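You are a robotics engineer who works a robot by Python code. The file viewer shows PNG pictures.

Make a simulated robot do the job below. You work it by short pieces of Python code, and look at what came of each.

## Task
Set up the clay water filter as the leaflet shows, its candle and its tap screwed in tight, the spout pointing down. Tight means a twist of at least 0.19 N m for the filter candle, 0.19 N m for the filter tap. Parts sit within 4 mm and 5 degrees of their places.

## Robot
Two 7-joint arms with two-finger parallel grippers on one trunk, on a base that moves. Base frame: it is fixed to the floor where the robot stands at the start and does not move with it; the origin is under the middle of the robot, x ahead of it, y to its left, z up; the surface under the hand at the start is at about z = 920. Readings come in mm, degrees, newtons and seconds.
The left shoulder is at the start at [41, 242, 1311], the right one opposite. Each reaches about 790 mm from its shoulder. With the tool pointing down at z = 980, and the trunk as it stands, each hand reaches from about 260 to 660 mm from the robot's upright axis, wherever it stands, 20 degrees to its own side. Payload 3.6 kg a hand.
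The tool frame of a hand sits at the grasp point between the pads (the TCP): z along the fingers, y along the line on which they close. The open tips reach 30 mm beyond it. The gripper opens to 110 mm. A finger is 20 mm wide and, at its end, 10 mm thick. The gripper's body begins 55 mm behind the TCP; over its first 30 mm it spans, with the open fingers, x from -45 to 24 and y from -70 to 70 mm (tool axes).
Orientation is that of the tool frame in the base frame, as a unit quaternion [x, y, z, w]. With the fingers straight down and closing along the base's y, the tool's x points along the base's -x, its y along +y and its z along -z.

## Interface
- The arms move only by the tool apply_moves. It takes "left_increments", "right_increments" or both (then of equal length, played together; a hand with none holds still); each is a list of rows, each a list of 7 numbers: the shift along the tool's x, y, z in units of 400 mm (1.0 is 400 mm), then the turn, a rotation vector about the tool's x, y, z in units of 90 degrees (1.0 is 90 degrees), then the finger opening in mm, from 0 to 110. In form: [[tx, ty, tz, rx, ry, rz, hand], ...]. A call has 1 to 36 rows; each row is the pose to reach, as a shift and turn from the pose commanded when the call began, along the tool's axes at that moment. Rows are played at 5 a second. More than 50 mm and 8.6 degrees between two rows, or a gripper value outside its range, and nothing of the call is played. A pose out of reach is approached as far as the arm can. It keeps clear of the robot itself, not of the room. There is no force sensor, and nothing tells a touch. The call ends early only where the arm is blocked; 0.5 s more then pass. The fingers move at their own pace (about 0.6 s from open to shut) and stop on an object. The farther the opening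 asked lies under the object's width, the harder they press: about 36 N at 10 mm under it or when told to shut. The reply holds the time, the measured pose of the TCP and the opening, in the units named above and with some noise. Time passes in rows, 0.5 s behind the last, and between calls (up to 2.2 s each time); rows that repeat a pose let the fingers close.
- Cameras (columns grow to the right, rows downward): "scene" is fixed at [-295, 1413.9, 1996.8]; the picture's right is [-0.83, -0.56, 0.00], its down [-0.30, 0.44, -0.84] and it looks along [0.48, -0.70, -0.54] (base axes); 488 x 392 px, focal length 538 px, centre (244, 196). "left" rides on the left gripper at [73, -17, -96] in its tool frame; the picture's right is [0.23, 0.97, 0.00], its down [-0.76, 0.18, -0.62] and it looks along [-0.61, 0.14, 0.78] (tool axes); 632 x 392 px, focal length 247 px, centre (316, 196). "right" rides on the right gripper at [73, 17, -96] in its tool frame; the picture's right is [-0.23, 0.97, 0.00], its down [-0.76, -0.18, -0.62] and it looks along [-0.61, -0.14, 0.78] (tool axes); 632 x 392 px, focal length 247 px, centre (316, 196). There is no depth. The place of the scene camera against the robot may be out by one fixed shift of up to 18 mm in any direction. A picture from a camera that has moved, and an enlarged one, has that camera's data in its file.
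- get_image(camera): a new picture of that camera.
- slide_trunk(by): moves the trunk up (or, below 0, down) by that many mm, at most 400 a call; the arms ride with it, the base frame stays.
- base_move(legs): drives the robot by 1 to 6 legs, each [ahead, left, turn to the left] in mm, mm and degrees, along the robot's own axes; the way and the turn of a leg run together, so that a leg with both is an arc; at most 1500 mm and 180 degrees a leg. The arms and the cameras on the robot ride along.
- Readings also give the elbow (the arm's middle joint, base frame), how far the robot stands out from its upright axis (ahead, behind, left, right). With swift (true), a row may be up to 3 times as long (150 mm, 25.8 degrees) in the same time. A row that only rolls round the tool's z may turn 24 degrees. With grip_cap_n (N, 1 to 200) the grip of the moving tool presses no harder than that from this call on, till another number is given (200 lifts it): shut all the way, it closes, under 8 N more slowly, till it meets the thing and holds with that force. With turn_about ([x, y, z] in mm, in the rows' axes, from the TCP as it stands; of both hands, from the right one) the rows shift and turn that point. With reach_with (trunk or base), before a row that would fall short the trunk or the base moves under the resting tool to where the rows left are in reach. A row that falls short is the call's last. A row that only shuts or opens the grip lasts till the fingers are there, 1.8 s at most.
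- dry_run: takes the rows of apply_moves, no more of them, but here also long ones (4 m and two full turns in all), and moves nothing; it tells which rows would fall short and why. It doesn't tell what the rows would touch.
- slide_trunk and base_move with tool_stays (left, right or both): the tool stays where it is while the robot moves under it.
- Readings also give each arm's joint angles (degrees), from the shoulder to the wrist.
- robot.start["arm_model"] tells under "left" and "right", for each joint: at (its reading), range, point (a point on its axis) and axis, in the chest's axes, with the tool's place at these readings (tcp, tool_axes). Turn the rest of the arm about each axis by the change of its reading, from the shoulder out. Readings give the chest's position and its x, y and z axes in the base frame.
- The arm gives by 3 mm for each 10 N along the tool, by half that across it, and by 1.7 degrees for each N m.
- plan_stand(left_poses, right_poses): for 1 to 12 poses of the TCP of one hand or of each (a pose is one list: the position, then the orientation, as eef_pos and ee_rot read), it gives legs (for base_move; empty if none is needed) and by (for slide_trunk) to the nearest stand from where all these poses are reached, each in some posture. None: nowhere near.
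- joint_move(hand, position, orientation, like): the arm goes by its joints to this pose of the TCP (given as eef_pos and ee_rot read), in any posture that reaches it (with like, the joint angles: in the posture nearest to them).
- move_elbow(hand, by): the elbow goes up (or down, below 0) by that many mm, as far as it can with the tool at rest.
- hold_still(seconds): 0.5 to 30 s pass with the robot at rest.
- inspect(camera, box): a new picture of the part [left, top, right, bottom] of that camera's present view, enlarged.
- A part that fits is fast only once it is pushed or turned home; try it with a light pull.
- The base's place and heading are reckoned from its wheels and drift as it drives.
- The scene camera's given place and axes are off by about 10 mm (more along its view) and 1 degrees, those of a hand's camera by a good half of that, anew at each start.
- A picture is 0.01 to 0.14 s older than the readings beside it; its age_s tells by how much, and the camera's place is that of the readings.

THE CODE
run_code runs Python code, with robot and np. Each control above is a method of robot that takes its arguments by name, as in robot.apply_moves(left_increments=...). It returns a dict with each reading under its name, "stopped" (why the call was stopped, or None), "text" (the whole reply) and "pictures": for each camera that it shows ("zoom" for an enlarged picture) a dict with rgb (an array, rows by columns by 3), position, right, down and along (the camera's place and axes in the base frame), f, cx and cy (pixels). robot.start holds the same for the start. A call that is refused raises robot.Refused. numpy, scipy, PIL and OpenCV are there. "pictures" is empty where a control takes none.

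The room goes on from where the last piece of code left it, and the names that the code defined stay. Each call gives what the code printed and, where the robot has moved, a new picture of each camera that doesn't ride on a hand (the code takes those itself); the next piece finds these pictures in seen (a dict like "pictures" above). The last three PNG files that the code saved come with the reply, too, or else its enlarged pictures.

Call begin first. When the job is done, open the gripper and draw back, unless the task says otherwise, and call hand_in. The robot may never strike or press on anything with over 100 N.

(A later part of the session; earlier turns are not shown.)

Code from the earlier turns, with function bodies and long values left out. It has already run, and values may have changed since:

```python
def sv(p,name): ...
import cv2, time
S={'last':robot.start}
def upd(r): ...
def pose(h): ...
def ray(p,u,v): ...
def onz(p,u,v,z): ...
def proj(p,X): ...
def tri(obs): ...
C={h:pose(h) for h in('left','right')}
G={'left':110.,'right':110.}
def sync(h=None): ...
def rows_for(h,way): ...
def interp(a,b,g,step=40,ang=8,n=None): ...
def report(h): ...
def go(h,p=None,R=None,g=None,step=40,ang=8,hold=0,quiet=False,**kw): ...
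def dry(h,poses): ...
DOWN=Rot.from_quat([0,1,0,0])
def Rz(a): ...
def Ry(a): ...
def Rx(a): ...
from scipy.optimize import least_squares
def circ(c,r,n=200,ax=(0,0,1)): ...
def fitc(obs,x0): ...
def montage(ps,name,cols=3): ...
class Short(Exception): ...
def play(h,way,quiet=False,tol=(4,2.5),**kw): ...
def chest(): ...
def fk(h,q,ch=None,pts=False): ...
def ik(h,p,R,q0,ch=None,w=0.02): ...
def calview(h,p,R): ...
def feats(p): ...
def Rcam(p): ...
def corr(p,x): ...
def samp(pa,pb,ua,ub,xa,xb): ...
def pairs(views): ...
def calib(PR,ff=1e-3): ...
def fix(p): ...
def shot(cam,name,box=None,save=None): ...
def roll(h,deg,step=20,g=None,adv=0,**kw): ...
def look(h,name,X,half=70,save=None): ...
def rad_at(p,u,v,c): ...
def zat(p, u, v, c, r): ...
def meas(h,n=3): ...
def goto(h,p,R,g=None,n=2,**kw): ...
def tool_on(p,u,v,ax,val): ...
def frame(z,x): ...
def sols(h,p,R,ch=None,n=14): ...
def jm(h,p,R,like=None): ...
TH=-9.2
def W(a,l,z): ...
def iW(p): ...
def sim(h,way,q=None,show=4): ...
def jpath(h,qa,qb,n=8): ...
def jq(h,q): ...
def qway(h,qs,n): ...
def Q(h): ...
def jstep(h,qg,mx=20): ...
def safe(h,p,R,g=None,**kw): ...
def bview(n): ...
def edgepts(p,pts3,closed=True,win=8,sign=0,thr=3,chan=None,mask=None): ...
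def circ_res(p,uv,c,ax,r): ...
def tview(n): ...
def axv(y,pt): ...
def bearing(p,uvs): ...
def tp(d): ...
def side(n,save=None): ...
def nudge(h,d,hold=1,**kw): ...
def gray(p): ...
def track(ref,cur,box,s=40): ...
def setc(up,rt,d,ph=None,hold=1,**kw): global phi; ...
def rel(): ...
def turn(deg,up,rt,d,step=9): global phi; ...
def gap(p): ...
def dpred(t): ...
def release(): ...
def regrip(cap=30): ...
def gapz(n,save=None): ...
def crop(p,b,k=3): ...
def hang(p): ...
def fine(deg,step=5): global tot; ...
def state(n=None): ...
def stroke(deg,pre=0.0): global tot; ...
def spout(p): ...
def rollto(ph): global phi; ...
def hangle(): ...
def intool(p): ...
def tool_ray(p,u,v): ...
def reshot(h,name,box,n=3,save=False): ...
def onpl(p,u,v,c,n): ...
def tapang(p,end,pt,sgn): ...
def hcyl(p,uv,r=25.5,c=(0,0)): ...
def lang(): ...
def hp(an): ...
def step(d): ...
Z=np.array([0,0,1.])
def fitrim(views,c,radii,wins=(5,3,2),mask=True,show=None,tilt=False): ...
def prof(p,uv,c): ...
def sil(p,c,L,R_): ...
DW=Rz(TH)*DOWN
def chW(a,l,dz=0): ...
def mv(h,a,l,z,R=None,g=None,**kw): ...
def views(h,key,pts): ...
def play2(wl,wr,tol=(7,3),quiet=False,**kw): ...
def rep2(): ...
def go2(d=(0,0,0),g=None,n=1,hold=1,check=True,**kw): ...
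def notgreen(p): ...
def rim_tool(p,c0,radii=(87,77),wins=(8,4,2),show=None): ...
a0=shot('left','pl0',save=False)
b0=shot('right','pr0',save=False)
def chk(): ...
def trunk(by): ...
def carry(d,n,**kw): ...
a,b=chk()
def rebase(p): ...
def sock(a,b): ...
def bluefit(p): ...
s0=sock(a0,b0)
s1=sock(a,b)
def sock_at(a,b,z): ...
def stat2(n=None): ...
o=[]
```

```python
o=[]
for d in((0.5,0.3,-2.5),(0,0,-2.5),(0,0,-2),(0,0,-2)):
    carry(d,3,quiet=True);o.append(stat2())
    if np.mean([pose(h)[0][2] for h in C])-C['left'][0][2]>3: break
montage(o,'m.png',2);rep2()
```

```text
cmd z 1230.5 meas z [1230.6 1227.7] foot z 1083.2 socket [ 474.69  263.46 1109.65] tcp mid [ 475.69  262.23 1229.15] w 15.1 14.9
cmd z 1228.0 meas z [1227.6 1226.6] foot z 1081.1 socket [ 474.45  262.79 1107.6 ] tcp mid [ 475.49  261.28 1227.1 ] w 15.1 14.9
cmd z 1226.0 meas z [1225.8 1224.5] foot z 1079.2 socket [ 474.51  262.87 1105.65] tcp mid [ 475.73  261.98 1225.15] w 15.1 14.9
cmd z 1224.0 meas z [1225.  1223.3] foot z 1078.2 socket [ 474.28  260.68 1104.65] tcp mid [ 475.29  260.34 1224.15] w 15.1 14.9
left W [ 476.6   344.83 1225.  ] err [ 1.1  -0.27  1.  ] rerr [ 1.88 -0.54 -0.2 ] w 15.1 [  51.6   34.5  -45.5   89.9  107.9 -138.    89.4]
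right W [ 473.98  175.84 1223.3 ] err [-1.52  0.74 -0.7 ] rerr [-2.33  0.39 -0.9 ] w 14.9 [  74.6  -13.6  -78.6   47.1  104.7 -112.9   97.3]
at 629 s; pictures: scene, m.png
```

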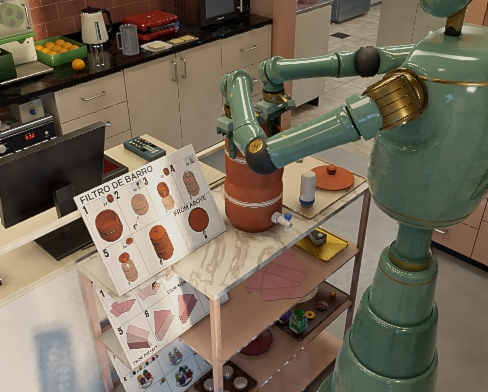

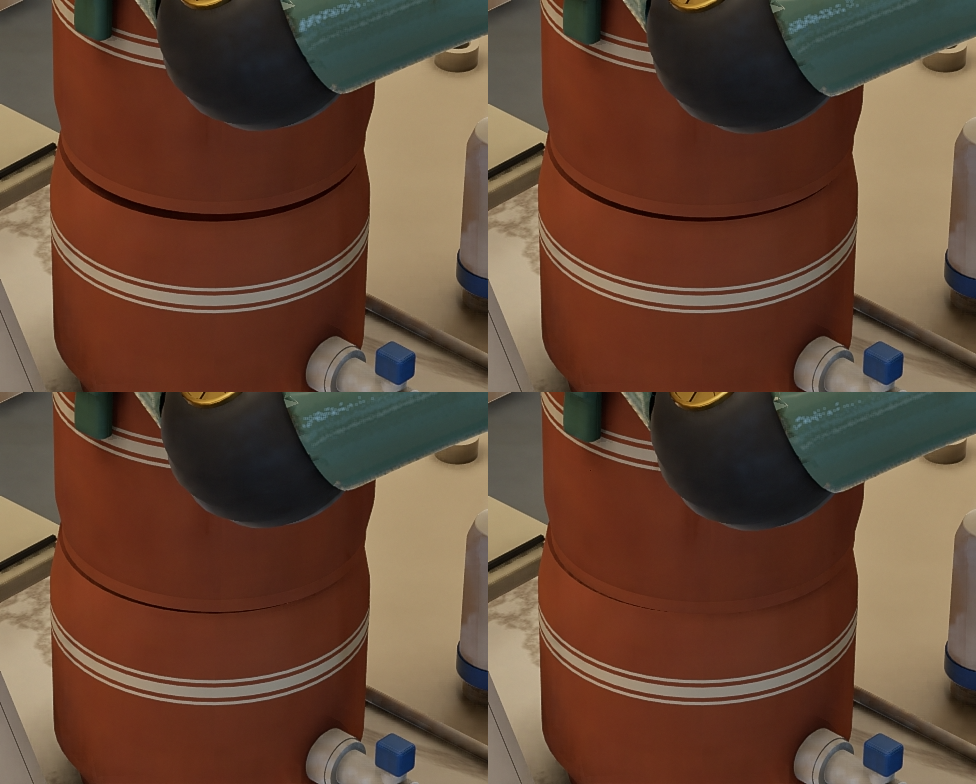

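```python
o=[]
for d in((0,0,-2),)*4:
    carry(d,2,quiet=True);o.append(stat2())
    if np.mean([pose(h)[0][2] for h in C])-C['left'][0][2]>2.5: break
montage(o,'m.png',2);rep2()
```

```text
cmd z 1222.0 meas z [1224.6 1223.2] foot z 1077.9 socket [ 474.04  260.95 1104.4 ] tcp mid [ 475.07  260.76 1223.9 ] w 15.0 15.0
cmd z 1220.0 meas z [1224.6 1223.2] foot z 1077.9 socket [ 473.89  261.03 1104.4 ] tcp mid [ 475.04  260.65 1223.9 ] w 15.0 15.0
left W [ 476.14  345.17 1224.6 ] err [0.64 0.07 4.6 ] rerr [ 1.99 -0.41 -0.09] w 15.0 [  51.6   34.5  -45.4   89.6  107.7 -137.9   89.1]
right W [ 473.94  176.14 1223.2 ] err [-1.56  1.04  3.2 ] rerr [-2.09  0.29 -0.78] w 15.0 [  74.6  -14.1  -78.5   46.3  104.4 -112.7   96.7]
at 630 s; pictures: scene, m.png
```

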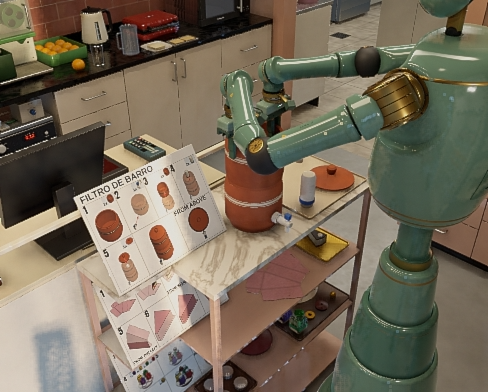

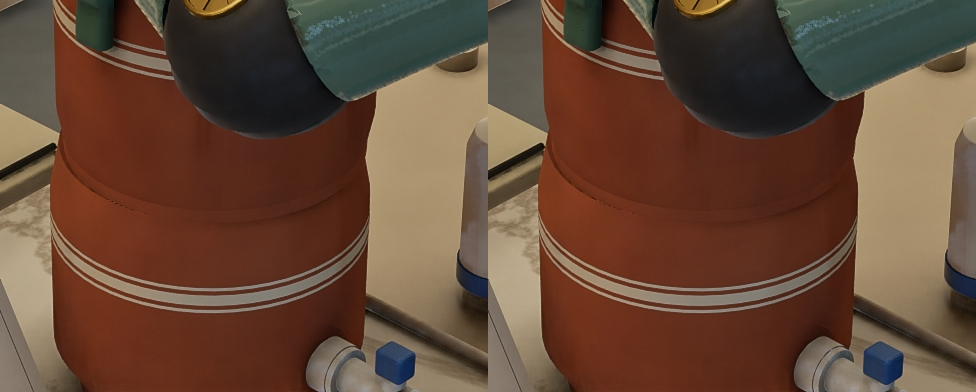

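```python
go2(g=22,hold=2,check=False,tol=(9,4.5));go2(g=46,hold=2,check=False,tol=(9,4.5))
go2((0,0,35),n=4,hold=0);go2((0,0,45),n=3)
a=reshot('left','pl',None,n=1);b=reshot('right','pr',None,n=1)
for p,sg in((a,-1),(b,1)):
    c=rim_tool(p,[0,sg*86,57]);print(iW(p['tcp'][0]+p['tcp'][1].apply(c+([0,3,0] if sg<0 else 0))))
sc=shot('scene','sc',box=[190,90,330,240],save=False);montage([a,b],'m.png',2);sv(sc,'sc.png')
```

```text
left W [ 474.97  345.48 1220.1 ] err [-0.53  0.38  0.1 ] rerr [0.11 0.01 0.02] w 22.0 [  50.7   34.7  -44.4   89.5  107.7 -136.4   87.6]
right W [ 473.88  174.61 1219.6 ] err [-1.62 -0.49 -0.4 ] rerr [ 0.12 -0.11  0.02] w 22.0 [  73.6  -11.9  -78.1   49.7  103.3 -110.3   95.5]
left W [ 475.   346.6 1220.8] err [-0.5  1.5  0.8] rerr [0.11 0.12 0.02] w 45.9 [  50.8   34.6  -44.4   89.3  107.8 -136.5   87.6]
right W [ 473.43  176.77 1220.3 ] err [-2.07  1.67  0.3 ] rerr [0.11 0.01 0.02] w 45.7 [  73.7  -12.   -78.    49.3  103.4 -110.4   95.4]
left W [ 475.25  345.02 1255.3 ] err [-0.25 -0.08  0.3 ] rerr [0.11 0.01 0.02] w 45.9 [  56.    36.3  -46.7   91.   116.1 -141.    93.6]
right W [ 473.99  174.53 1254.6 ] err [-1.51 -0.57 -0.4 ] rerr [ 0.12 -0.11  0.02] w 45.7 [  77.   -11.1  -76.8   52.2  108.2 -115.2   99.5]
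left W [ 475.05  344.99 1300.5 ] err [-0.45 -0.11  0.5 ] rerr [0.11 0.01 0.02] w 45.9 [  65.4   39.4  -53.6   91.8  125.3 -141.4   97.6]
right W [ 471.4   175.53 1299.4 ] err [-4.1   0.43 -0.6 ] rerr [ 0.12 -0.11  0.02] w 45.7 [  81.8  -10.5  -75.6   54.3  115.  -120.8  104.1]
left rim centre in tool [ -1.68 -86.99  58.15] n 249 med 0.13
[ 476.81  261.34 1241.89]
right rim centre in tool [-3.04 86.66 56.56] n 238 med 0.11
[ 474.44  262.61 1242.61]
at 637 s; pictures: scene, m.png, sc.png
```

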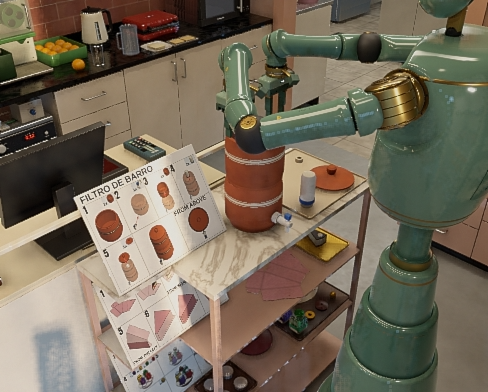

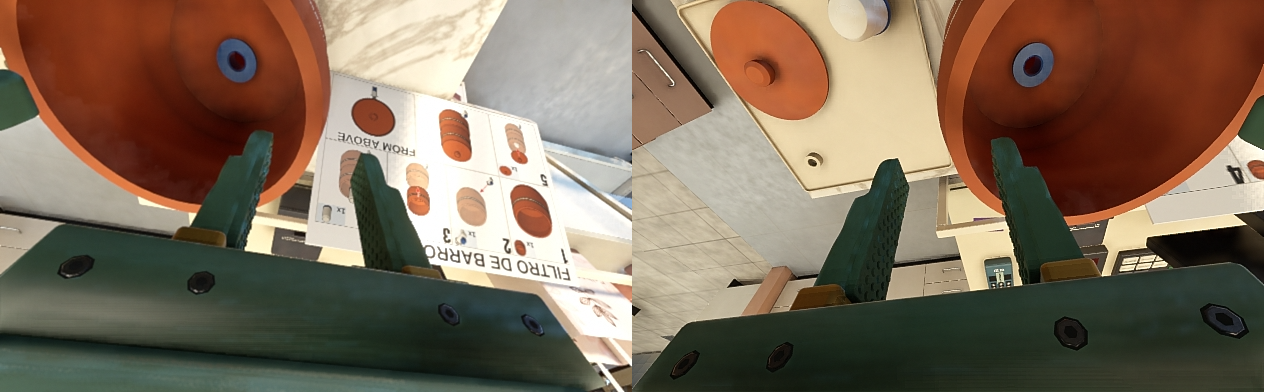

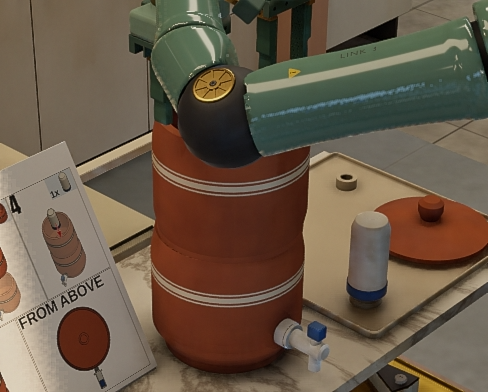

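```python
sync();go2((0,0,30),n=2)
mv('left',380,430,1340,g=110)
mv('right',380,-60,1330,g=110)
r=upd(robot.base_move(legs=[[0,165,0]]));sync();print(iW(np.r_[r['robot x, y, heading'][:2],0]),r['robot x, y, heading']);rep2()
print(iW(r['left_elbow']),iW(r['right_elbow']))
mv('right',340,60,1170,hold=1)
c1=reshot('right','c1',None,n=1,save=True)
```

```text
left W [ 474.58  345.42 1330.5 ] err [-0.66  0.3   0.4 ] rerr [0. 0. 0.] w 45.9 [  71.3   40.4  -57.    91.7  131.2 -142.7  100.2]
right W [ 475.53  176.3  1328.2 ] err [ 4.08  0.46 -0.8 ] rerr [0. 0. 0.] w 45.7 [  85.3  -11.3  -74.7   52.7  119.2 -123.9  105.5]
[ -5.47 252.68   0.  ] [35.0, 250.3, -9.1]
left W [ 380.39  596.69 1338.3 ] err [0. 0. 0.] rerr [0. 0. 0.] w 109.5 [  65.1   64.4  -53.   113.3  136.4 -136.    95.4]
right W [ 375.73  105.73 1331.5 ] err [0. 0. 0.] rerr [0. 0. 0.] w 109.6 [  81.9   39.   -75.4  115.   132.8 -126.7  120. ]
[ 164.28  766.42 1448.2 ] [ 276.2 -160.4 1469.9]
at 647 s; pictures: scene, c1.png
```

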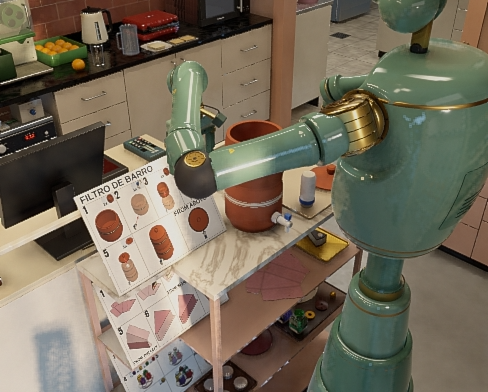

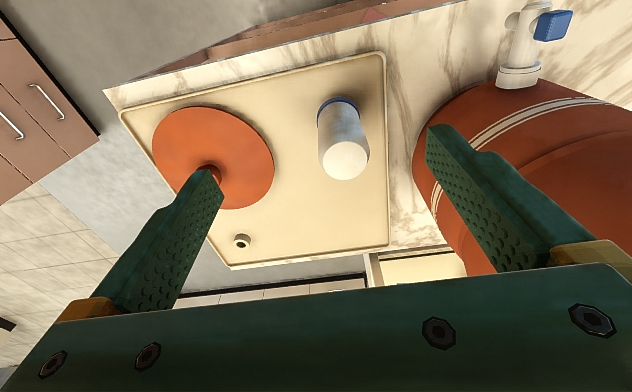

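```python
RC=Rz(45)*DW
print(iW(onz(c1,344.5,161,1053)))
cz1=reshot('right','cz1',[285,85,405,190],n=1)
mv('right',396,75,1130,RC,hold=1)
cz2=reshot('right','cz2',[235,40,405,170],n=1)
mv('right',396,75,1095,RC,hold=1)
cz3=reshot('right','cz3',[225,50,415,200],n=1)
montage([cz1,cz2,cz3],'m.png',2);rep2()
```

```text
[ 392.56   75.04 1053.  ]
left W [ 380.11  595.94 1337.1 ] err [-0.28 -0.75 -1.2 ] rerr [0.11 0.01 0.  ] w 109.5 [  65.2   64.4  -53.   113.3  136.4 -136.    95.5]
right W [ 395.09   76.25 1096.1 ] err [-0.91  1.25  1.1 ] rerr [-0.1   0.2  -0.05] w 109.6 [  46.5   36.3  -69.6   97.7   88.4 -105.1   44.4]
at 650 s; pictures: scene, m.png
```

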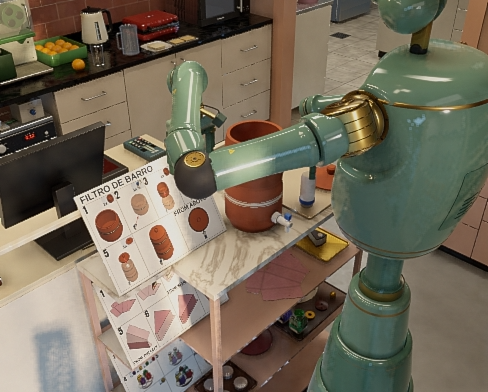

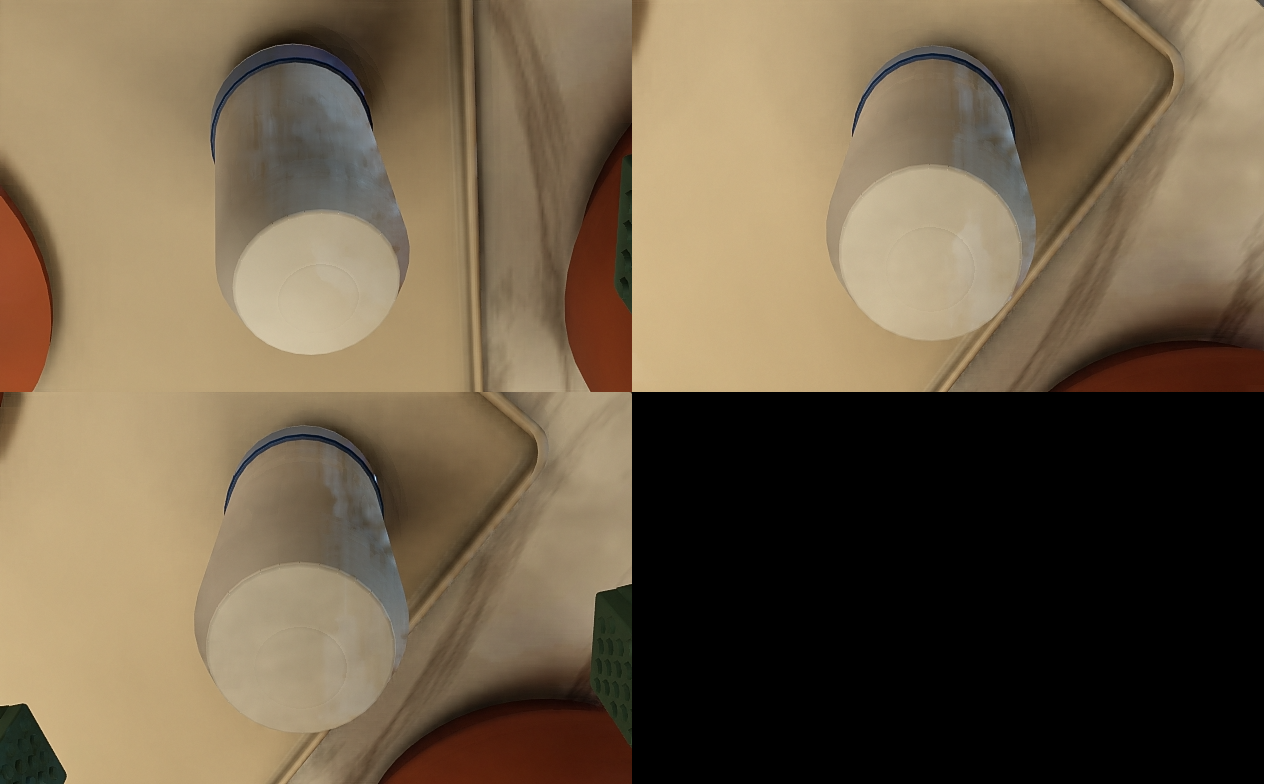

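```python
Ct,e=tri([(cz1,318,300),(cz2,299,269),(cz3,301,274)]);print(iW(Ct),e)
def cfit(views,c,r,wins=(8,4,3),arc=None,fixr=False,thr=2):
    x=np.r_[c,r].astype(float)
    for win in wins:
        E=[]
        for p in views:
            pts=circ(x[:3],x[3],140)
            if arc is not None:
                d=(p['position']-x[:3])[:2];d/=np.linalg.norm(d);k=((pts-x[:3])[:,:2]@d)/x[3]>arc
                uvk=proj(p,pts[k]);mk=lambda u,v,uvk=uvk: np.abs(uvk-[u,v]).sum(1).min()<0.01
            else: mk=None
            E.append((p,edgepts(p,pts,win=win,thr=thr,mask=mk)))
        s=least_squares(lambda y:np.concatenate([circ_res(p,e,y[:3],Z,y[3]) for p,e in E]+[[(y[3]-r)*(100 if fixr else 0)]]),x,loss='cauchy',f_scale=0.3);x=s.x
    print(x,'n',len(s.fun),'med',np.median(np.abs(s.fun)).round(2));return x
x=cfit([cz1,cz2,cz3],Ct-[0,0,7],21);print(iW(x[:3]))
t3_=intool(cz3);t2_=intool(cz2)
for t,p in((t2_,cz2),(t3_,cz3)):
    c=p['tcp'][1].inv().apply(x[:3]-p['tcp'][0]);cfit([t],c,x[3],fixr=True)
    print('collar top',prof(p,(299,53) if p is cz2 else (304,42),x[:3]),zat(p,*((299,53) if p is cz2 else (304,42)),x[:3],26.6),zat(p,*((299,45) if p is cz2 else (304,33)),x[:3],26.6))
```

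```text
[ 396.39   75.56 1054.19] [0.16, 0.51, 0.65]
[ 402.7    11.32 1049.13   20.88] n 333 med 0.11
[ 395.71   75.56 1049.13]
[ 0.37 -1.27 81.32 20.88] n 137 med 0.05
collar top (3.4, 797.4) 960.5239009268512 946.7203796879028
[ 0.1  -0.88 46.26 20.88] n 136 med 0.07
collar top (1.0, 815.3) 956.0321810453452 942.0026501332864
at 650 s; pictures: none, as the robot has not moved
```

```python
go('right',C['right'][0]+RC.apply([0.1,-0.8,61.3]),g=72,step=15,hold=1)
CB=[210,50,430,290]
def cand(name,z0=-15,save=False):
    p=shot('right',name,box=CB,save=None if save else False);t=intool(p)
    x=cfit([t],[0,0,z0],20.88,fixr=True,wins=(14,6,3));return p,x
p,x=cand('cz4',save=True)
```

```text
right t=651.7 pos=[ 402.5    8.3 1035.2] err=[-0.78 -1.71  1.5 ] rerr=[ 0.18 -0.18  0.09] w=71.7 q=[41.2, 33.0, -69.9, 88.4, 79.0, -95.1, 35.6]
[ -1.28   0.47 -13.82  20.88] n 138 med 0.07
at 652 s; pictures: scene, cz4.png
```

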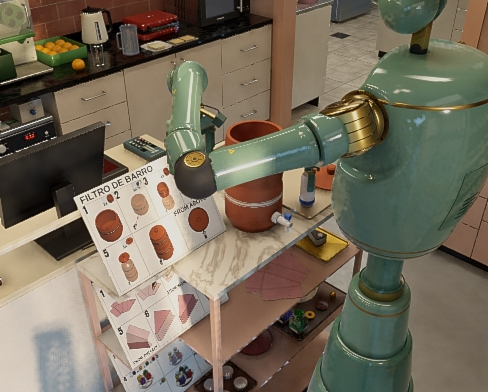

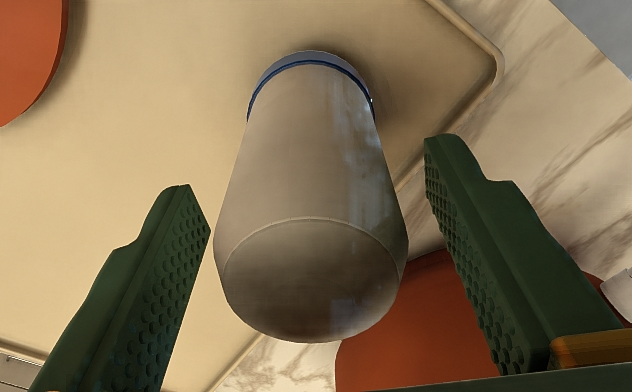

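```python
nudge('right',RC.apply([-1.1,0.3,0.5]));p,x=cand('cz4')
go('right',g=57,hold=1,quiet=True);go('right',g=0,hold=1,grip_cap_n=28)
p,x=cand('cz5')
go('right',C['right'][0]+[0,0,24],step=4)
p2,x=cand('cz6')
go('right',C['right'][0]+[0,0,60],step=20)
p3,x=cand('cz7')
sc=shot('scene','sc',box=[280,120,350,215]);montage([p,p3],'m.png',2)
```

```text
[ -0.31  -0.51 -13.95  20.88] n 137 med 0.06
right t=654.0 pos=[ 404.3   11.3 1034. ] err=[0.3 0.4 0.8] rerr=[ 0.18 -0.18 -0.05] w=50.5 q=[41.4, 32.7, -69.9, 88.2, 79.1, -95.3, 35.7]
[  0.08   0.01 -13.45  20.88] n 136 med 0.07
right t=655.5 pos=[ 405.2   11.1 1059.3] err=[1.2 0.2 2.1] rerr=[ 0.18 -0.18 -0.05] w=50.5 q=[42.2, 34.0, -68.2, 92.1, 82.0, -99.9, 38.7]
[  0.15   0.04 -13.52  20.88] n 135 med 0.07
right t=656.6 pos=[ 404.4    9.3 1119.8] err=[ 0.4 -1.6  2.6] rerr=[ 0.18 -0.18 -0.05] w=50.5 q=[47.8, 37.5, -68.1, 100.8, 91.8, -108.8, 47.1]
[  0.21   0.12 -13.64  20.88] n 131 med 0.1
at 657 s; pictures: scene, sc.png, m.png
```

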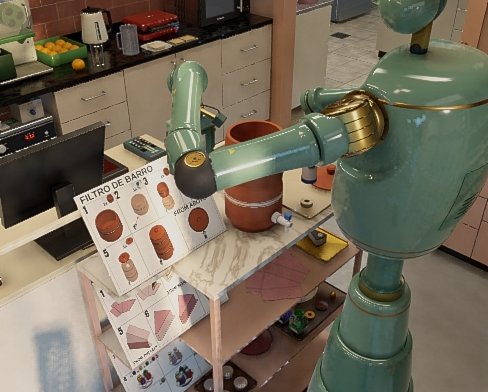

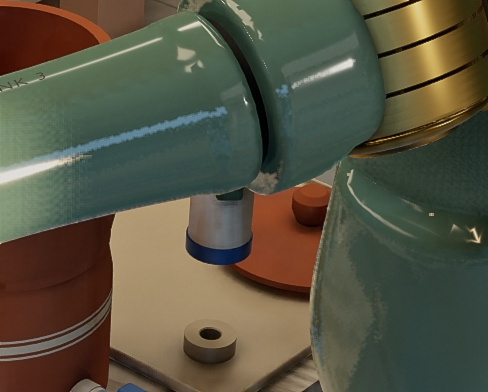

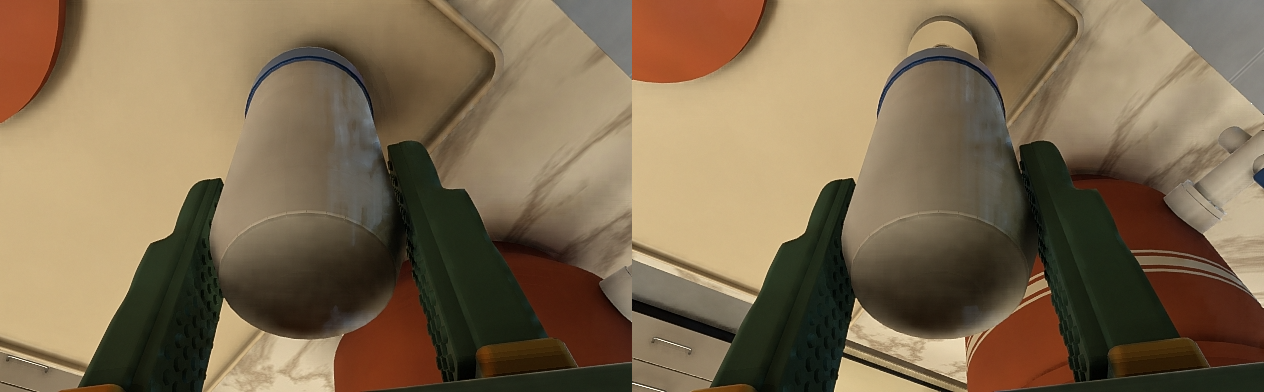

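```python
mv('right',380,60,1260,RC);mv('right',400,90,1395,RC)
mv('right',475.5,262,1395,RC,hold=1)
RL2=Rz(TH-90)*Ry(-35)*DOWN
mv('left',430,520,1360,Rz(TH-90)*Ry(-15)*DOWN);mv('left',460,440,1370,RL2,hold=1);rep2()
g=shot('left','g6');r_=shot('right','g7')
```

```text
left W [ 458.82  439.61 1369.7 ] err [-1.18 -0.39 -0.3 ] rerr [ 0.05  0.41 -0.03] w 109.5 [  54.7   35.1  -30.2   95.3  133.6 -127.9    2.2]
right W [ 473.88  264.67 1396.9 ] err [-1.62  2.67  1.9 ] rerr [-0.05  0.1  -0.16] w 50.5 [  90.7    3.3  -73.9   68.7  133.5 -133.1   69.1]
at 665 s; pictures: scene, g6.png, g7.png
```

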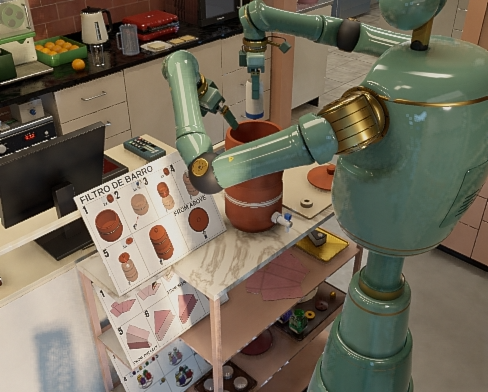

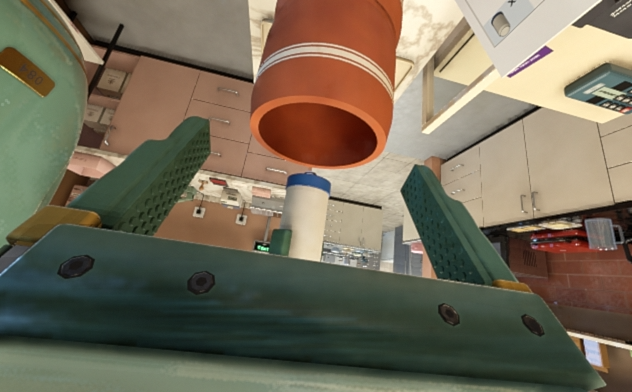

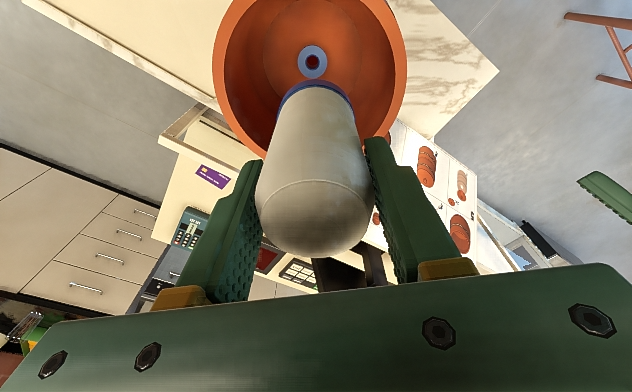

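```python
RL3=Rz(TH-90)*Ry(-50)*DOWN
mv('left',462,470,1295,RL3,hold=1)
sync('right');goto('right',W(475.5,262,1385),RC,n=1)
SV=[];LV=[];psi=0
def cview():
    k=len(SV);s=reshot('right',f'sv{k}',[270,25,360,110],n=1);f=reshot('right',f'sf{k}',None,n=1);SV.append((s,f))
    pf=shot('left','g6',save=False);u,v=proj(pf,W(475.5,262,1290));
    global LBX
    if k==0: LBX=[u-45,v-28,u+45,v+28]
    LV.append(shot('left',f'lv{k}',box=LBX,save=False));print(iW(s['tcp'][0]),Q('right'))
roll('right',40,step=20);psi=40;cview()
for i in range(3): roll('right',-90,step=20);psi-=90;cview()
montage(LV,'m.png',2);montage([s for s,f in SV],'m2.png',2)
```

```text
right at [ 511.7  181.8 1382.4] err [ 0.43 -0.81 -2.6 ] [ 0.21 -0.29 -0.05] w 50.5 [88.8, 4.1, -73.6, 70.1, 130.8, -131.6, 68.1]
right t=669.4 pos=[ 510.8  181.  1384.4] err=[-0.47 -1.61 -0.6 ] rerr=[-0.13 -0.34 -0.27] w=50.5 q=[93.7, 5.1, -81.4, 70.0, 132.8, -123.5, 103.4]
[ 475.29  260.34 1384.2 ] [  93.7    5.1  -81.4   70.   132.8 -123.5  103.3]
right t=672.0 pos=[ 511.   180.7 1383.9] err=[-0.27 -1.91 -1.1 ] rerr=[ 0.07 -0.25 -0.26] w=50.5 q=[83.0, 2.3, -65.1, 70.1, 129.4, -142.3, 24.4]
[ 476.36  260.61 1383.5 ] [  83.     2.2  -65.    70.   129.4 -142.3   24.3]
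right t=674.4 pos=[ 511.7  180.7 1383.2] err=[ 0.43 -1.91 -1.8 ] rerr=[ 0.1  -0.35 -0.27] w=50.5 q=[82.9, 2.6, -65.8, 70.4, 128.5, -140.7, -66.7]
[ 474.59  260.93 1382.4 ] [  82.9    2.6  -65.8   70.5  128.5 -140.7  -66.5]
right t=676.7 pos=[ 510.6  181.6 1383.5] err=[-0.67 -1.01 -1.5 ] rerr=[ 0.23 -0.25 -0.17] w=50.5 q=[80.4, 1.1, -61.3, 70.1, 129.0, -147.1, -152.9]
[ 475.26  260.54 1383.4 ] [  80.5    1.1  -61.3   70.   129.  -147.2 -152.8]
at 678 s; pictures: scene, m.png, m2.png
```

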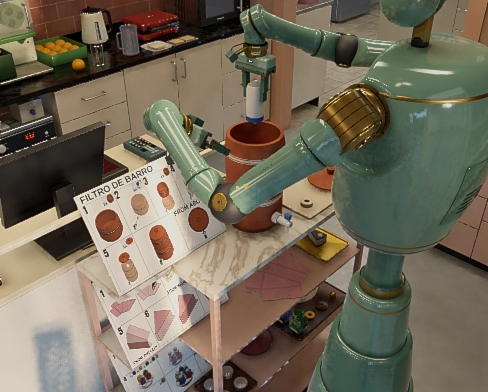

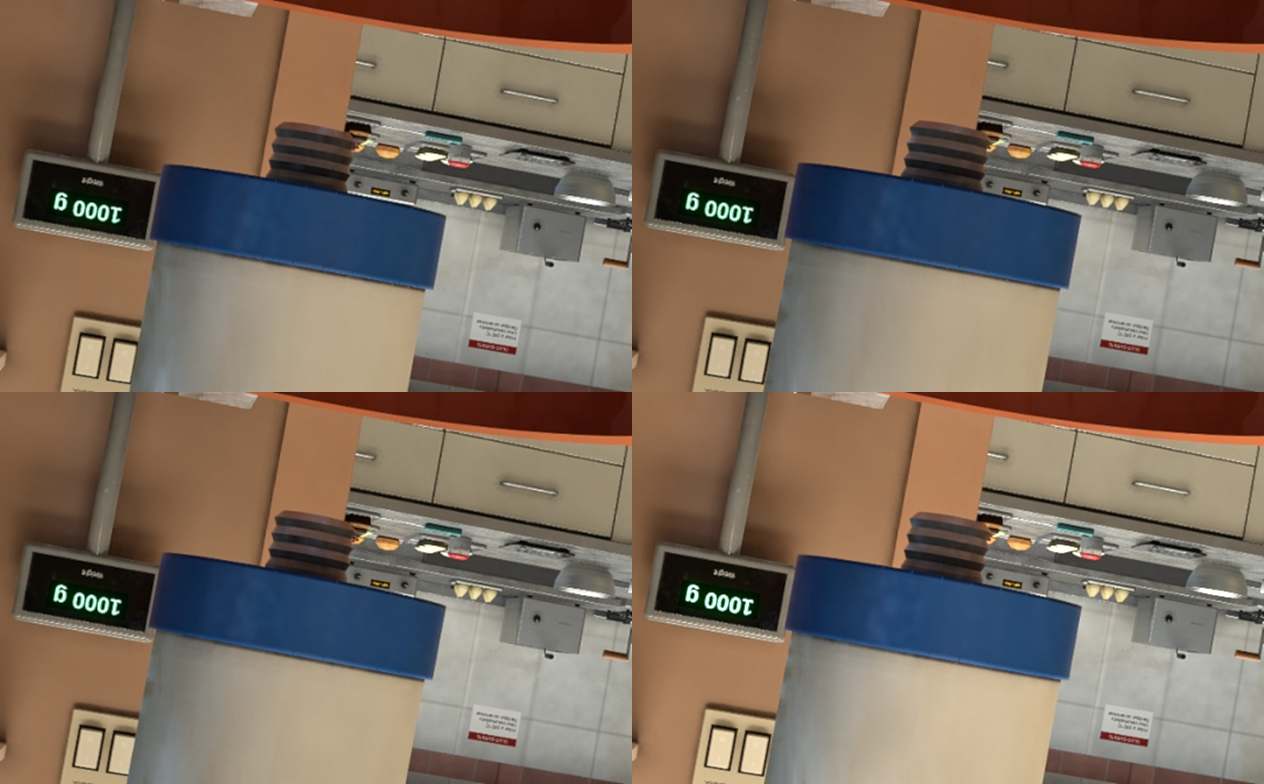

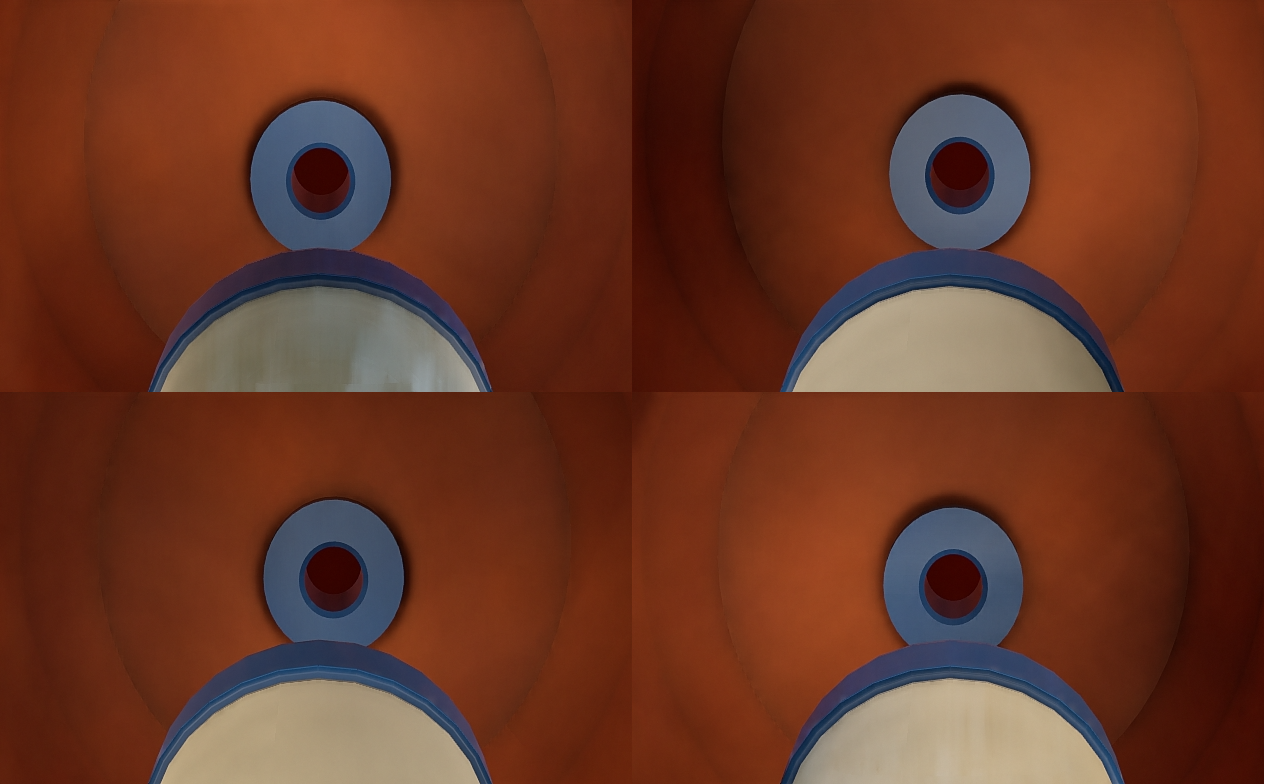

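```python
Sk,e=tri([(SV[0][0],321,181),(SV[1][0],328,175.5),(SV[2][0],333.5,188),(SV[3][0],321.5,195)]);print('socket',iW(Sk),e)
def candmask(p):
    mk=notgreen(p);poly=np.array([(275,100),(290,78),(315,73),(340,80),(358,100),(385,200),(375,260),(250,260),(250,190)])
    return lambda u,v: mk(u,v) and cv2.pointPolygonTest(poly,(float(u),float(v)),False)<0
def rim_t(p,c0,wins=(8,4,2)):
    t=intool(p);c=np.array(c0,float);mk=candmask(p)
    for win in wins:
        E=[(r,edgepts(t,circ(c,r,240),win=win,thr=6,mask=mk)) for r in(86.7,76.7)]
        s=least_squares(lambda y:np.concatenate([circ_res(t,e,y,Z,r) for r,e in E]),c,loss='cauchy',f_scale=0.5);c=s.x
    return c,len(s.fun)
for (s,f),uv in zip(SV,[(321,181),(328,175.5),(333.5,188),(321.5,195)]):
    c,n=rim_t(f,[0,0,141]);m=f['tcp'];sk=tool_on(s,*uv,2,m[0][2]-Sk[2])
    print('rim tool',c,n,'W',iW(m[0]+m[1].apply(c)),'| socket tool',sk,'W',iW(m[0]+m[1].apply(sk)),'| offs W',iW(m[1].apply(c)),iW(m[1].apply(sk)))
print('r', np.linalg.norm(onz(SV[0][0],250,178,Sk[2])-Sk),np.linalg.norm(onz(SV[0][0],286,181,Sk[2])-Sk),np.linalg.norm(onz(SV[0][0],293,183,Sk[2]-1.5)-Sk))
for uv in[(314,127),(309,183)]:
    print(onpl(LV[0],*uv,SV[0][0]['tcp'][0],W(0,1,0))-SV[0][0]['tcp'][0])
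```

```text
socket [ 475.42  259.17 1103.68] [0.28, 1.01, 0.74, 0.78]
rim tool [  0.92  -1.25 139.89] 236 W [ 474.97  258.79 1244.31] | socket tool [  1.23  -0.92 280.52] W [ 475.23  258.88 1103.68] | offs W [  -0.22   -1.54 -139.89] [   0.04   -1.44 -280.52]
rim tool [  2.35   0.87 139.73] 215 W [ 476.23  258.56 1243.57] | socket tool [  2.34   1.36 279.62] W [ 476.31  258.8  1103.68] | offs W [  -0.11   -2.15 -139.73] [  -0.03   -1.91 -279.62]
rim tool [ -0.14   2.02 139.19] 239 W [ 475.47  259.58 1243.1 ] | socket tool [ -0.93   2.27 278.62] W [ 475.47  259.92 1103.68] | offs W [   0.78   -1.37 -139.2 ] [   0.78   -1.03 -278.62]
rim tool [ -1.56  -1.21 139.29] 214 W [ 474.55  259.22 1244.11] | socket tool [ -2.18  -1.5  279.72] W [ 474.65  259.02 1103.67] | offs W [  -0.73   -1.22 -139.29] [  -0.62   -1.42 -279.73]
r 20.54183262141518 10.271990877317398 8.491808392127961
[  -2.51    0.41 -107.72]
[ -1.56   0.25 -97.22]
at 678 s; pictures: none, as the robot has not moved
```

```python
def candmask(p):
    mk=notgreen(p);poly=np.array([(275,100),(290,78),(315,73),(340,80),(358,100),(385,200),(375,260),(250,260),(250,190)])
    return lambda u,v: mk(u,v) and cv2.pointPolygonTest(poly,(float(u),float(v)),False)<0
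def off(save=None):
    f=shot('right','cf',save=False);m=pose('right');c,n=rim_t(f,[0.4,0.1,m[0][2]-1243.7]);c[:2]-=[0.35,0.1]
    d=m[1].apply(c*[1,1,0]);print('tcp',iW(m[0]),'cmd z',C['right'][0][2].round(1),'rim in tool',c,n,'offs W',iW(d)[:2],'rerr',iW(np.degrees((m[1]*C['right'][1].inv()).as_rotvec())));d[2]=0;return d,c,f
o=[]
d,c,f=off()
for z in(1330,1280,1245,1225):
    go('right',np.r_[(C['right'][0]+d)[:2],z],step=12,hold=1,quiet=True);d,c,f=off();o.append(f)
montage(o,'m.png',2);shot('left','g6')
```

```text
tcp [ 475.27  260.44 1383.4 ] cmd z 1385.0 rim in tool [ -1.91  -1.3  139.29] 214 offs W [-1.14 -2.01] rerr [ 0.18 -0.14 -0.17]
tcp [ 474.48  259.09 1328.9 ] cmd z 1330.0 rim in tool [ 0.62  0.72 84.66] 193 offs W [0.66 0.68] rerr [ 0.18 -0.14 -0.17]
tcp [ 477.24  258.93 1277.4 ] cmd z 1280.0 rim in tool [ 0.66 -0.51 33.73] 193 offs W [-0.56  0.61] rerr [ 0.18 -0.14 -0.17]
tcp [ 474.88  260.98 1244.2 ] cmd z 1245.0 rim in tool [-1.06 -0.19  0.17] 206 offs W [-0.1  -1.07] rerr [ 0.18 -0.14 -0.17]
tcp [ 474.58  259.11 1223.1 ] cmd z 1225.0 rim in tool [ -0.09   0.35 -20.21] 182 offs W [ 0.36 -0.06] rerr [ 0.18 -0.14 -0.17]
at 683 s; pictures: scene, m.png, g6.png
```

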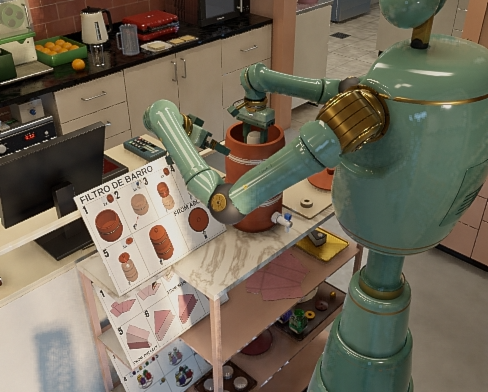

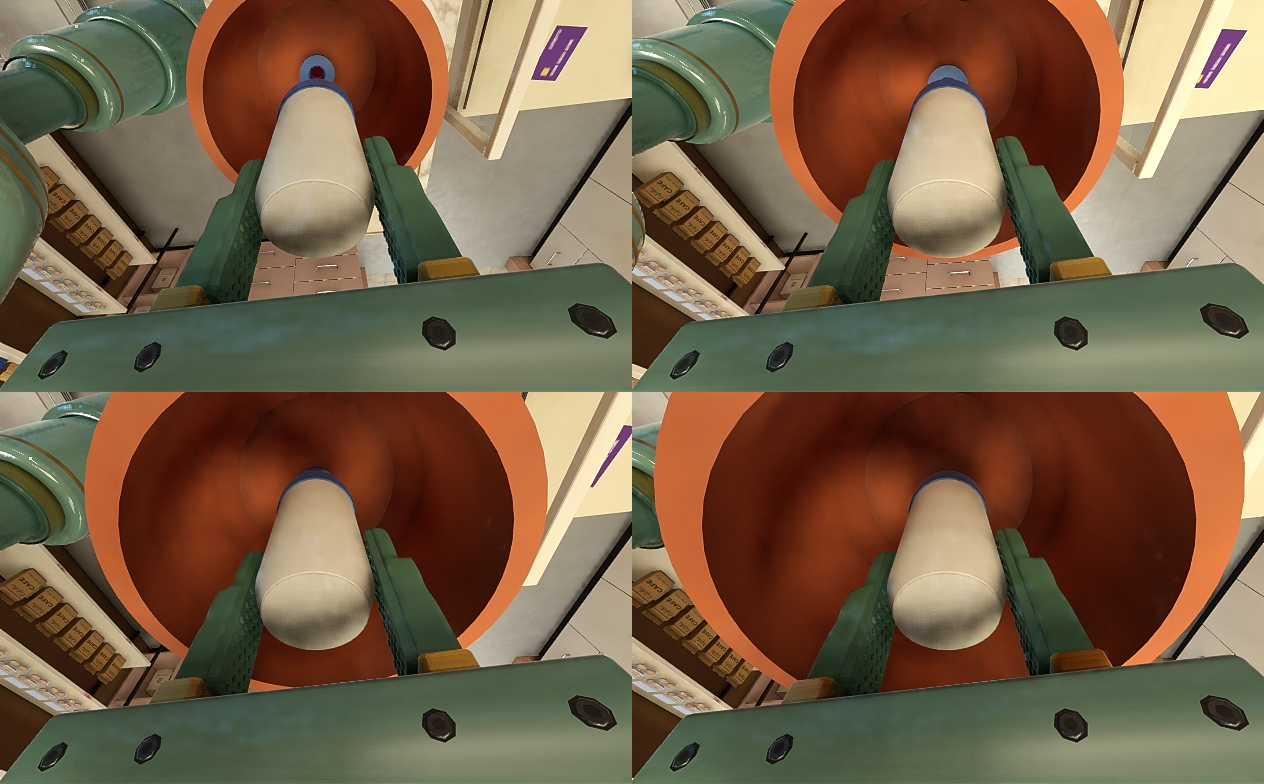

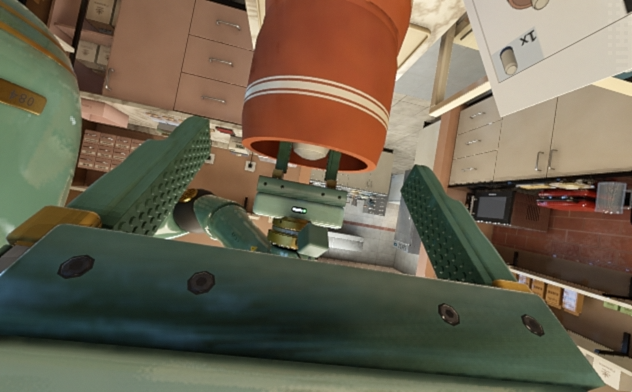

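```python
for z in(1216,1213,1211,1209.5,1208):
    k=0.7 if z>1212 else 0
    go('right',np.r_[(C['right'][0]+d*k)[:2],z],step=3,hold=1,quiet=True);d,c,f=off()
cand('cz8')
```

```text
time_s: 683.8
left_eef_pos: [531.3, 391.2, 1295.9]
left_ee_rot: [0.69, 0.588, -0.32, 0.275]
left_grip_width: 109.5
left_joint angles: [36.4, 30.9, -13.1, 88.3, 129.2, -122.9, -19.3]
left_elbow: [299.3, 610.5, 1305.8]
right_eef_pos: [510.0, 180.0, 1219.3]
right_ee_rot: [0.734, 0.68, 0.002, 0.0]
right_grip_width: 50.5
right_joint angles: [53.2, -4.4, -46.9, 68.8, 89.0, -139.3, -172.9]
right_elbow: [276.9, 15.5, 1338.4]
right hand out of reach, approached as far as the arm can: row 3 (row 3: joint 7 at its end (1 is at the shoulder); short by 3.0 mm and 0.0 degrees)
right joints allow a turn about the tool's z of: [350.0, 0.0]
trunk travel left (down, up): [-622.0, 141.0]
robot x, y, heading: [35.0, 250.0, -9.1]
stands out: [540.0, 295.0, 465.0, 303.0]
chest position: [36.1, 253.2, 1509.0]
chest axes: [[0.9877, -0.1562, -0.0053], [0.1562, 0.9877, -0.0002], [0.0053, -0.0006, 1.0]]
right t=683.8 pos=[ 510.   180.  1219.3] err=[-0.1  -0.93  3.3 ] rerr=[ 0.16 -0.17 -0.17] w=50.5 q=[53.2, -4.4, -46.9, 68.8, 89.0, -139.3, -172.9]
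Traceback (most recent call last):
  File "code107", line 4, in <module>
    go('right',np.r_[(C['right'][0]+d*k)[:2],z],step=3,hold=1,quiet=True);d,c,f=off()
    ~~^^^^^^^^^^^^^^^^^^^^^^^^^^^^^^^^^^^^^^^^^^^^^^^^^^^^^^^^^^^^^^^^^^^
  File "code5", line 33, in go
    return play(h,w,quiet,**kw)
  File "code8", line 13, in play
    print(r['text']); report(h); sync(h); raise Short()
                                          ^^^^^^^^^^^^^
Short
at 684 s; pictures: scene
```

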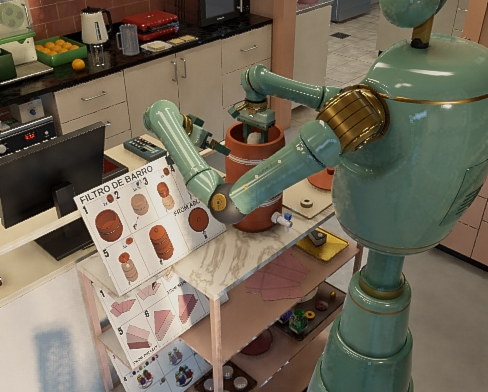

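```python
Rv=RC*Rz(psi+15);psi+=15
go('right',C['right'][0]+[0,0,10],Rv,step=5)
upd(robot.move_elbow(hand='right',by=70));print(Q('right'),iW(S['last']['right_elbow']))
sync('right');go('right',None,Rv,hold=1);d,c,f=off()
for z in(1222,1216):
    go('right',np.r_[(C['right'][0]+d)[:2],z],step=3,hold=1,quiet=True);d,c,f=off()
print(Q('right'))
```

```text
right t=684.6 pos=[ 510.3  177.8 1230.1] err=[ 0.3 -2.2  0.8] rerr=[-0.07  0.09 -0.18] w=50.5 q=[54.5, -4.1, -47.3, 69.3, 92.6, -142.0, -155.2]
[  69.8    4.4  -74.7   69.2  105.1 -116.7 -159.7] [ 313.71   18.29 1406.  ]
right t=686.1 pos=[ 510.2  177.4 1229.7] err=[ 1.  -0.5  0.6] rerr=[-0.04  0.25 -0.02] w=50.5 q=[69.7, 4.3, -74.5, 69.0, 105.1, -116.8, -159.9]
tcp [ 475.27  256.69 1229.7 ] cmd z 1229.1 rim in tool [  2.62   0.61 -14.09] 194 offs W [1.06 2.48] rerr [-0.08  0.24 -0.02]
tcp [ 475.68  259.19 1221.9 ] cmd z 1222.0 rim in tool [  0.2   -0.31 -21.88] 190 offs W [-0.27  0.25] rerr [-0.16  0.16 -0.02]
tcp [ 475.03  260.09 1214.3 ] cmd z 1216.0 rim in tool [  0.07   0.51 -28.14] 135 offs W [ 0.51 -0.02] rerr [-0.08  0.08 -0.02]
[  68.3    3.6  -74.5   67.5  102.6 -115.  -161.6]
at 688 s; pictures: scene
```

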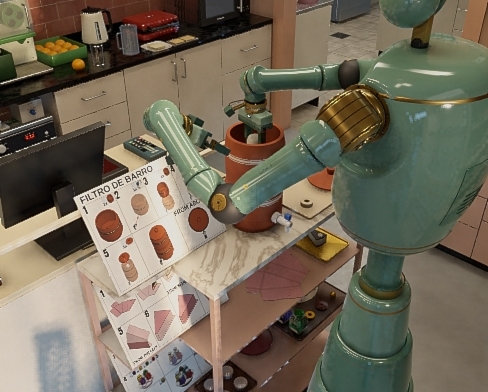

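```python
for z in(1213,1211,1209.5,1208,1206.5):
    k=0.7 if z>1212 else 0
    go('right',np.r_[(C['right'][0]+d*k)[:2],z],step=3,hold=1,quiet=True);d,c,f=off()
    if 1243.7+c[2]-z>2.2: break
cand('cz8');sv(f,'cf.png')
```

```text
tcp [ 475.8   260.93 1213.3 ] cmd z 1213.0 rim in tool [ -0.5    0.46 -30.72] 117 offs W [ 0.37 -0.57] rerr [-0.16  0.16 -0.02]
tcp [ 475.74  260.72 1211.  ] cmd z 1211.0 rim in tool [ -0.79   0.97 -32.29] 112 offs W [ 0.82 -0.95] rerr [-0.08  0.08 -0.02]
tcp [ 475.64  260.7  1209.1 ] cmd z 1209.5 rim in tool [ -0.82   0.32 -34.47] 106 offs W [ 0.18 -0.87] rerr [-0.16  0.16 -0.02]
tcp [ 476.14  259.46 1209.1 ] cmd z 1208.0 rim in tool [ -0.04  -0.01 -35.28] 108 offs W [-0.02 -0.04] rerr [-0.08  0.08 -0.02]
tcp [ 476.14  259.46 1209.1 ] cmd z 1206.5 rim in tool [ -0.05   0.   -35.29] 109 offs W [-0.01 -0.05] rerr [-0.16  0.16 -0.02]
[  1.06   0.2  -14.16  20.88] n 140 med 0.1
at 691 s; pictures: scene, cf.png
```

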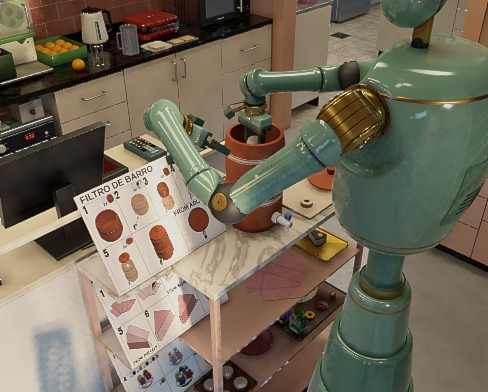

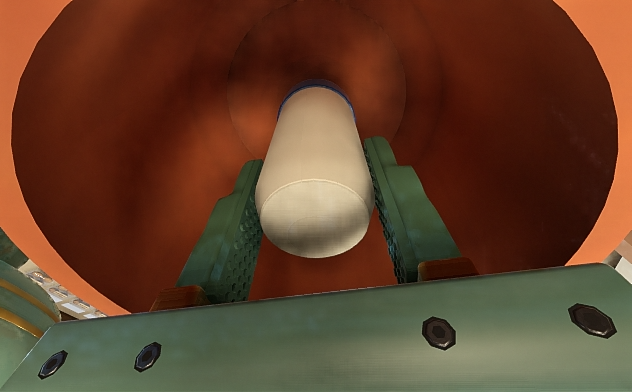

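```python
XY=C['right'][0][:2].copy();ct=0
def cturn(deg,z,step=9,g=None):
    p0,R0=C['right'];p1=np.r_[XY,z];n=max(1,int(np.ceil(abs(deg)/step)));g=G['right'] if g is None else g
    w=[(p0+(p1-p0)*k/n,R0*Rz(deg*k/n),g) for k in range(1,n+1)]
    m=max(1,int(170/abs(deg/n))) if deg else n
    for i in range(0,n,m): play('right',w[i:i+m],quiet=True,tol=(8,8))
def lag():
    return np.degrees((C['right'][1].inv()*pose('right')[1]).as_rotvec())[2]
def zp(t): return 1208.4-3*t/360
for dg,pre in((40,1.8),(80,1.5),(90,1.0),(100,0.7)):
    ct+=dg;cturn(dg,zp(ct)-pre);d,c,f=off();print('   ct',ct,'lag',round(lag(),2),Q('right'))
cand('cz8');sv(f,'cf.png')
```

```text
tcp [ 476.39  259.2  1208.8 ] cmd z 1206.3 rim in tool [  0.02   0.01 -35.6 ] 109 offs W [0.02 0.01] rerr [0.01 0.26 0.27]
   ct 40 lag -0.27 [  70.1    4.   -78.6   66.8  103.6 -110.7 -123.5]
tcp [ 476.85  258.87 1207.3 ] cmd z 1205.9 rim in tool [ -0.     0.01 -36.28] 109 offs W [-0.01 -0.01] rerr [ 0.08 -0.14 -0.24]
   ct 120 lag 0.24 [  73.5    4.5  -84.4   66.8  106.3 -105.5  -44.4]
tcp [ 475.72  260.21 1206.3 ] cmd z 1205.6 rim in tool [ -0.01  -0.02 -37.02] 103 offs W [ 0.02 -0.01] rerr [ 0.1   0.06 -0.2 ]
   ct 210 lag 0.2 [ 78.1   4.5 -93.2  66.6 110.1 -97.7  43.5]
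tcp [ 476.36  259.4  1205.4 ] cmd z 1205.1 rim in tool [ -0.03  -0.01 -37.86] 82 offs W [ 0.01 -0.03] rerr [-0.11  0.04 -0.03]
   ct 310 lag 0.03 [  85.5    3.2 -105.6   66.4  117.5  -87.6  139.5]
[  0.94   0.13 -14.1   20.88] n 141 med 0.11
at 700 s; pictures: scene, cf.png
```

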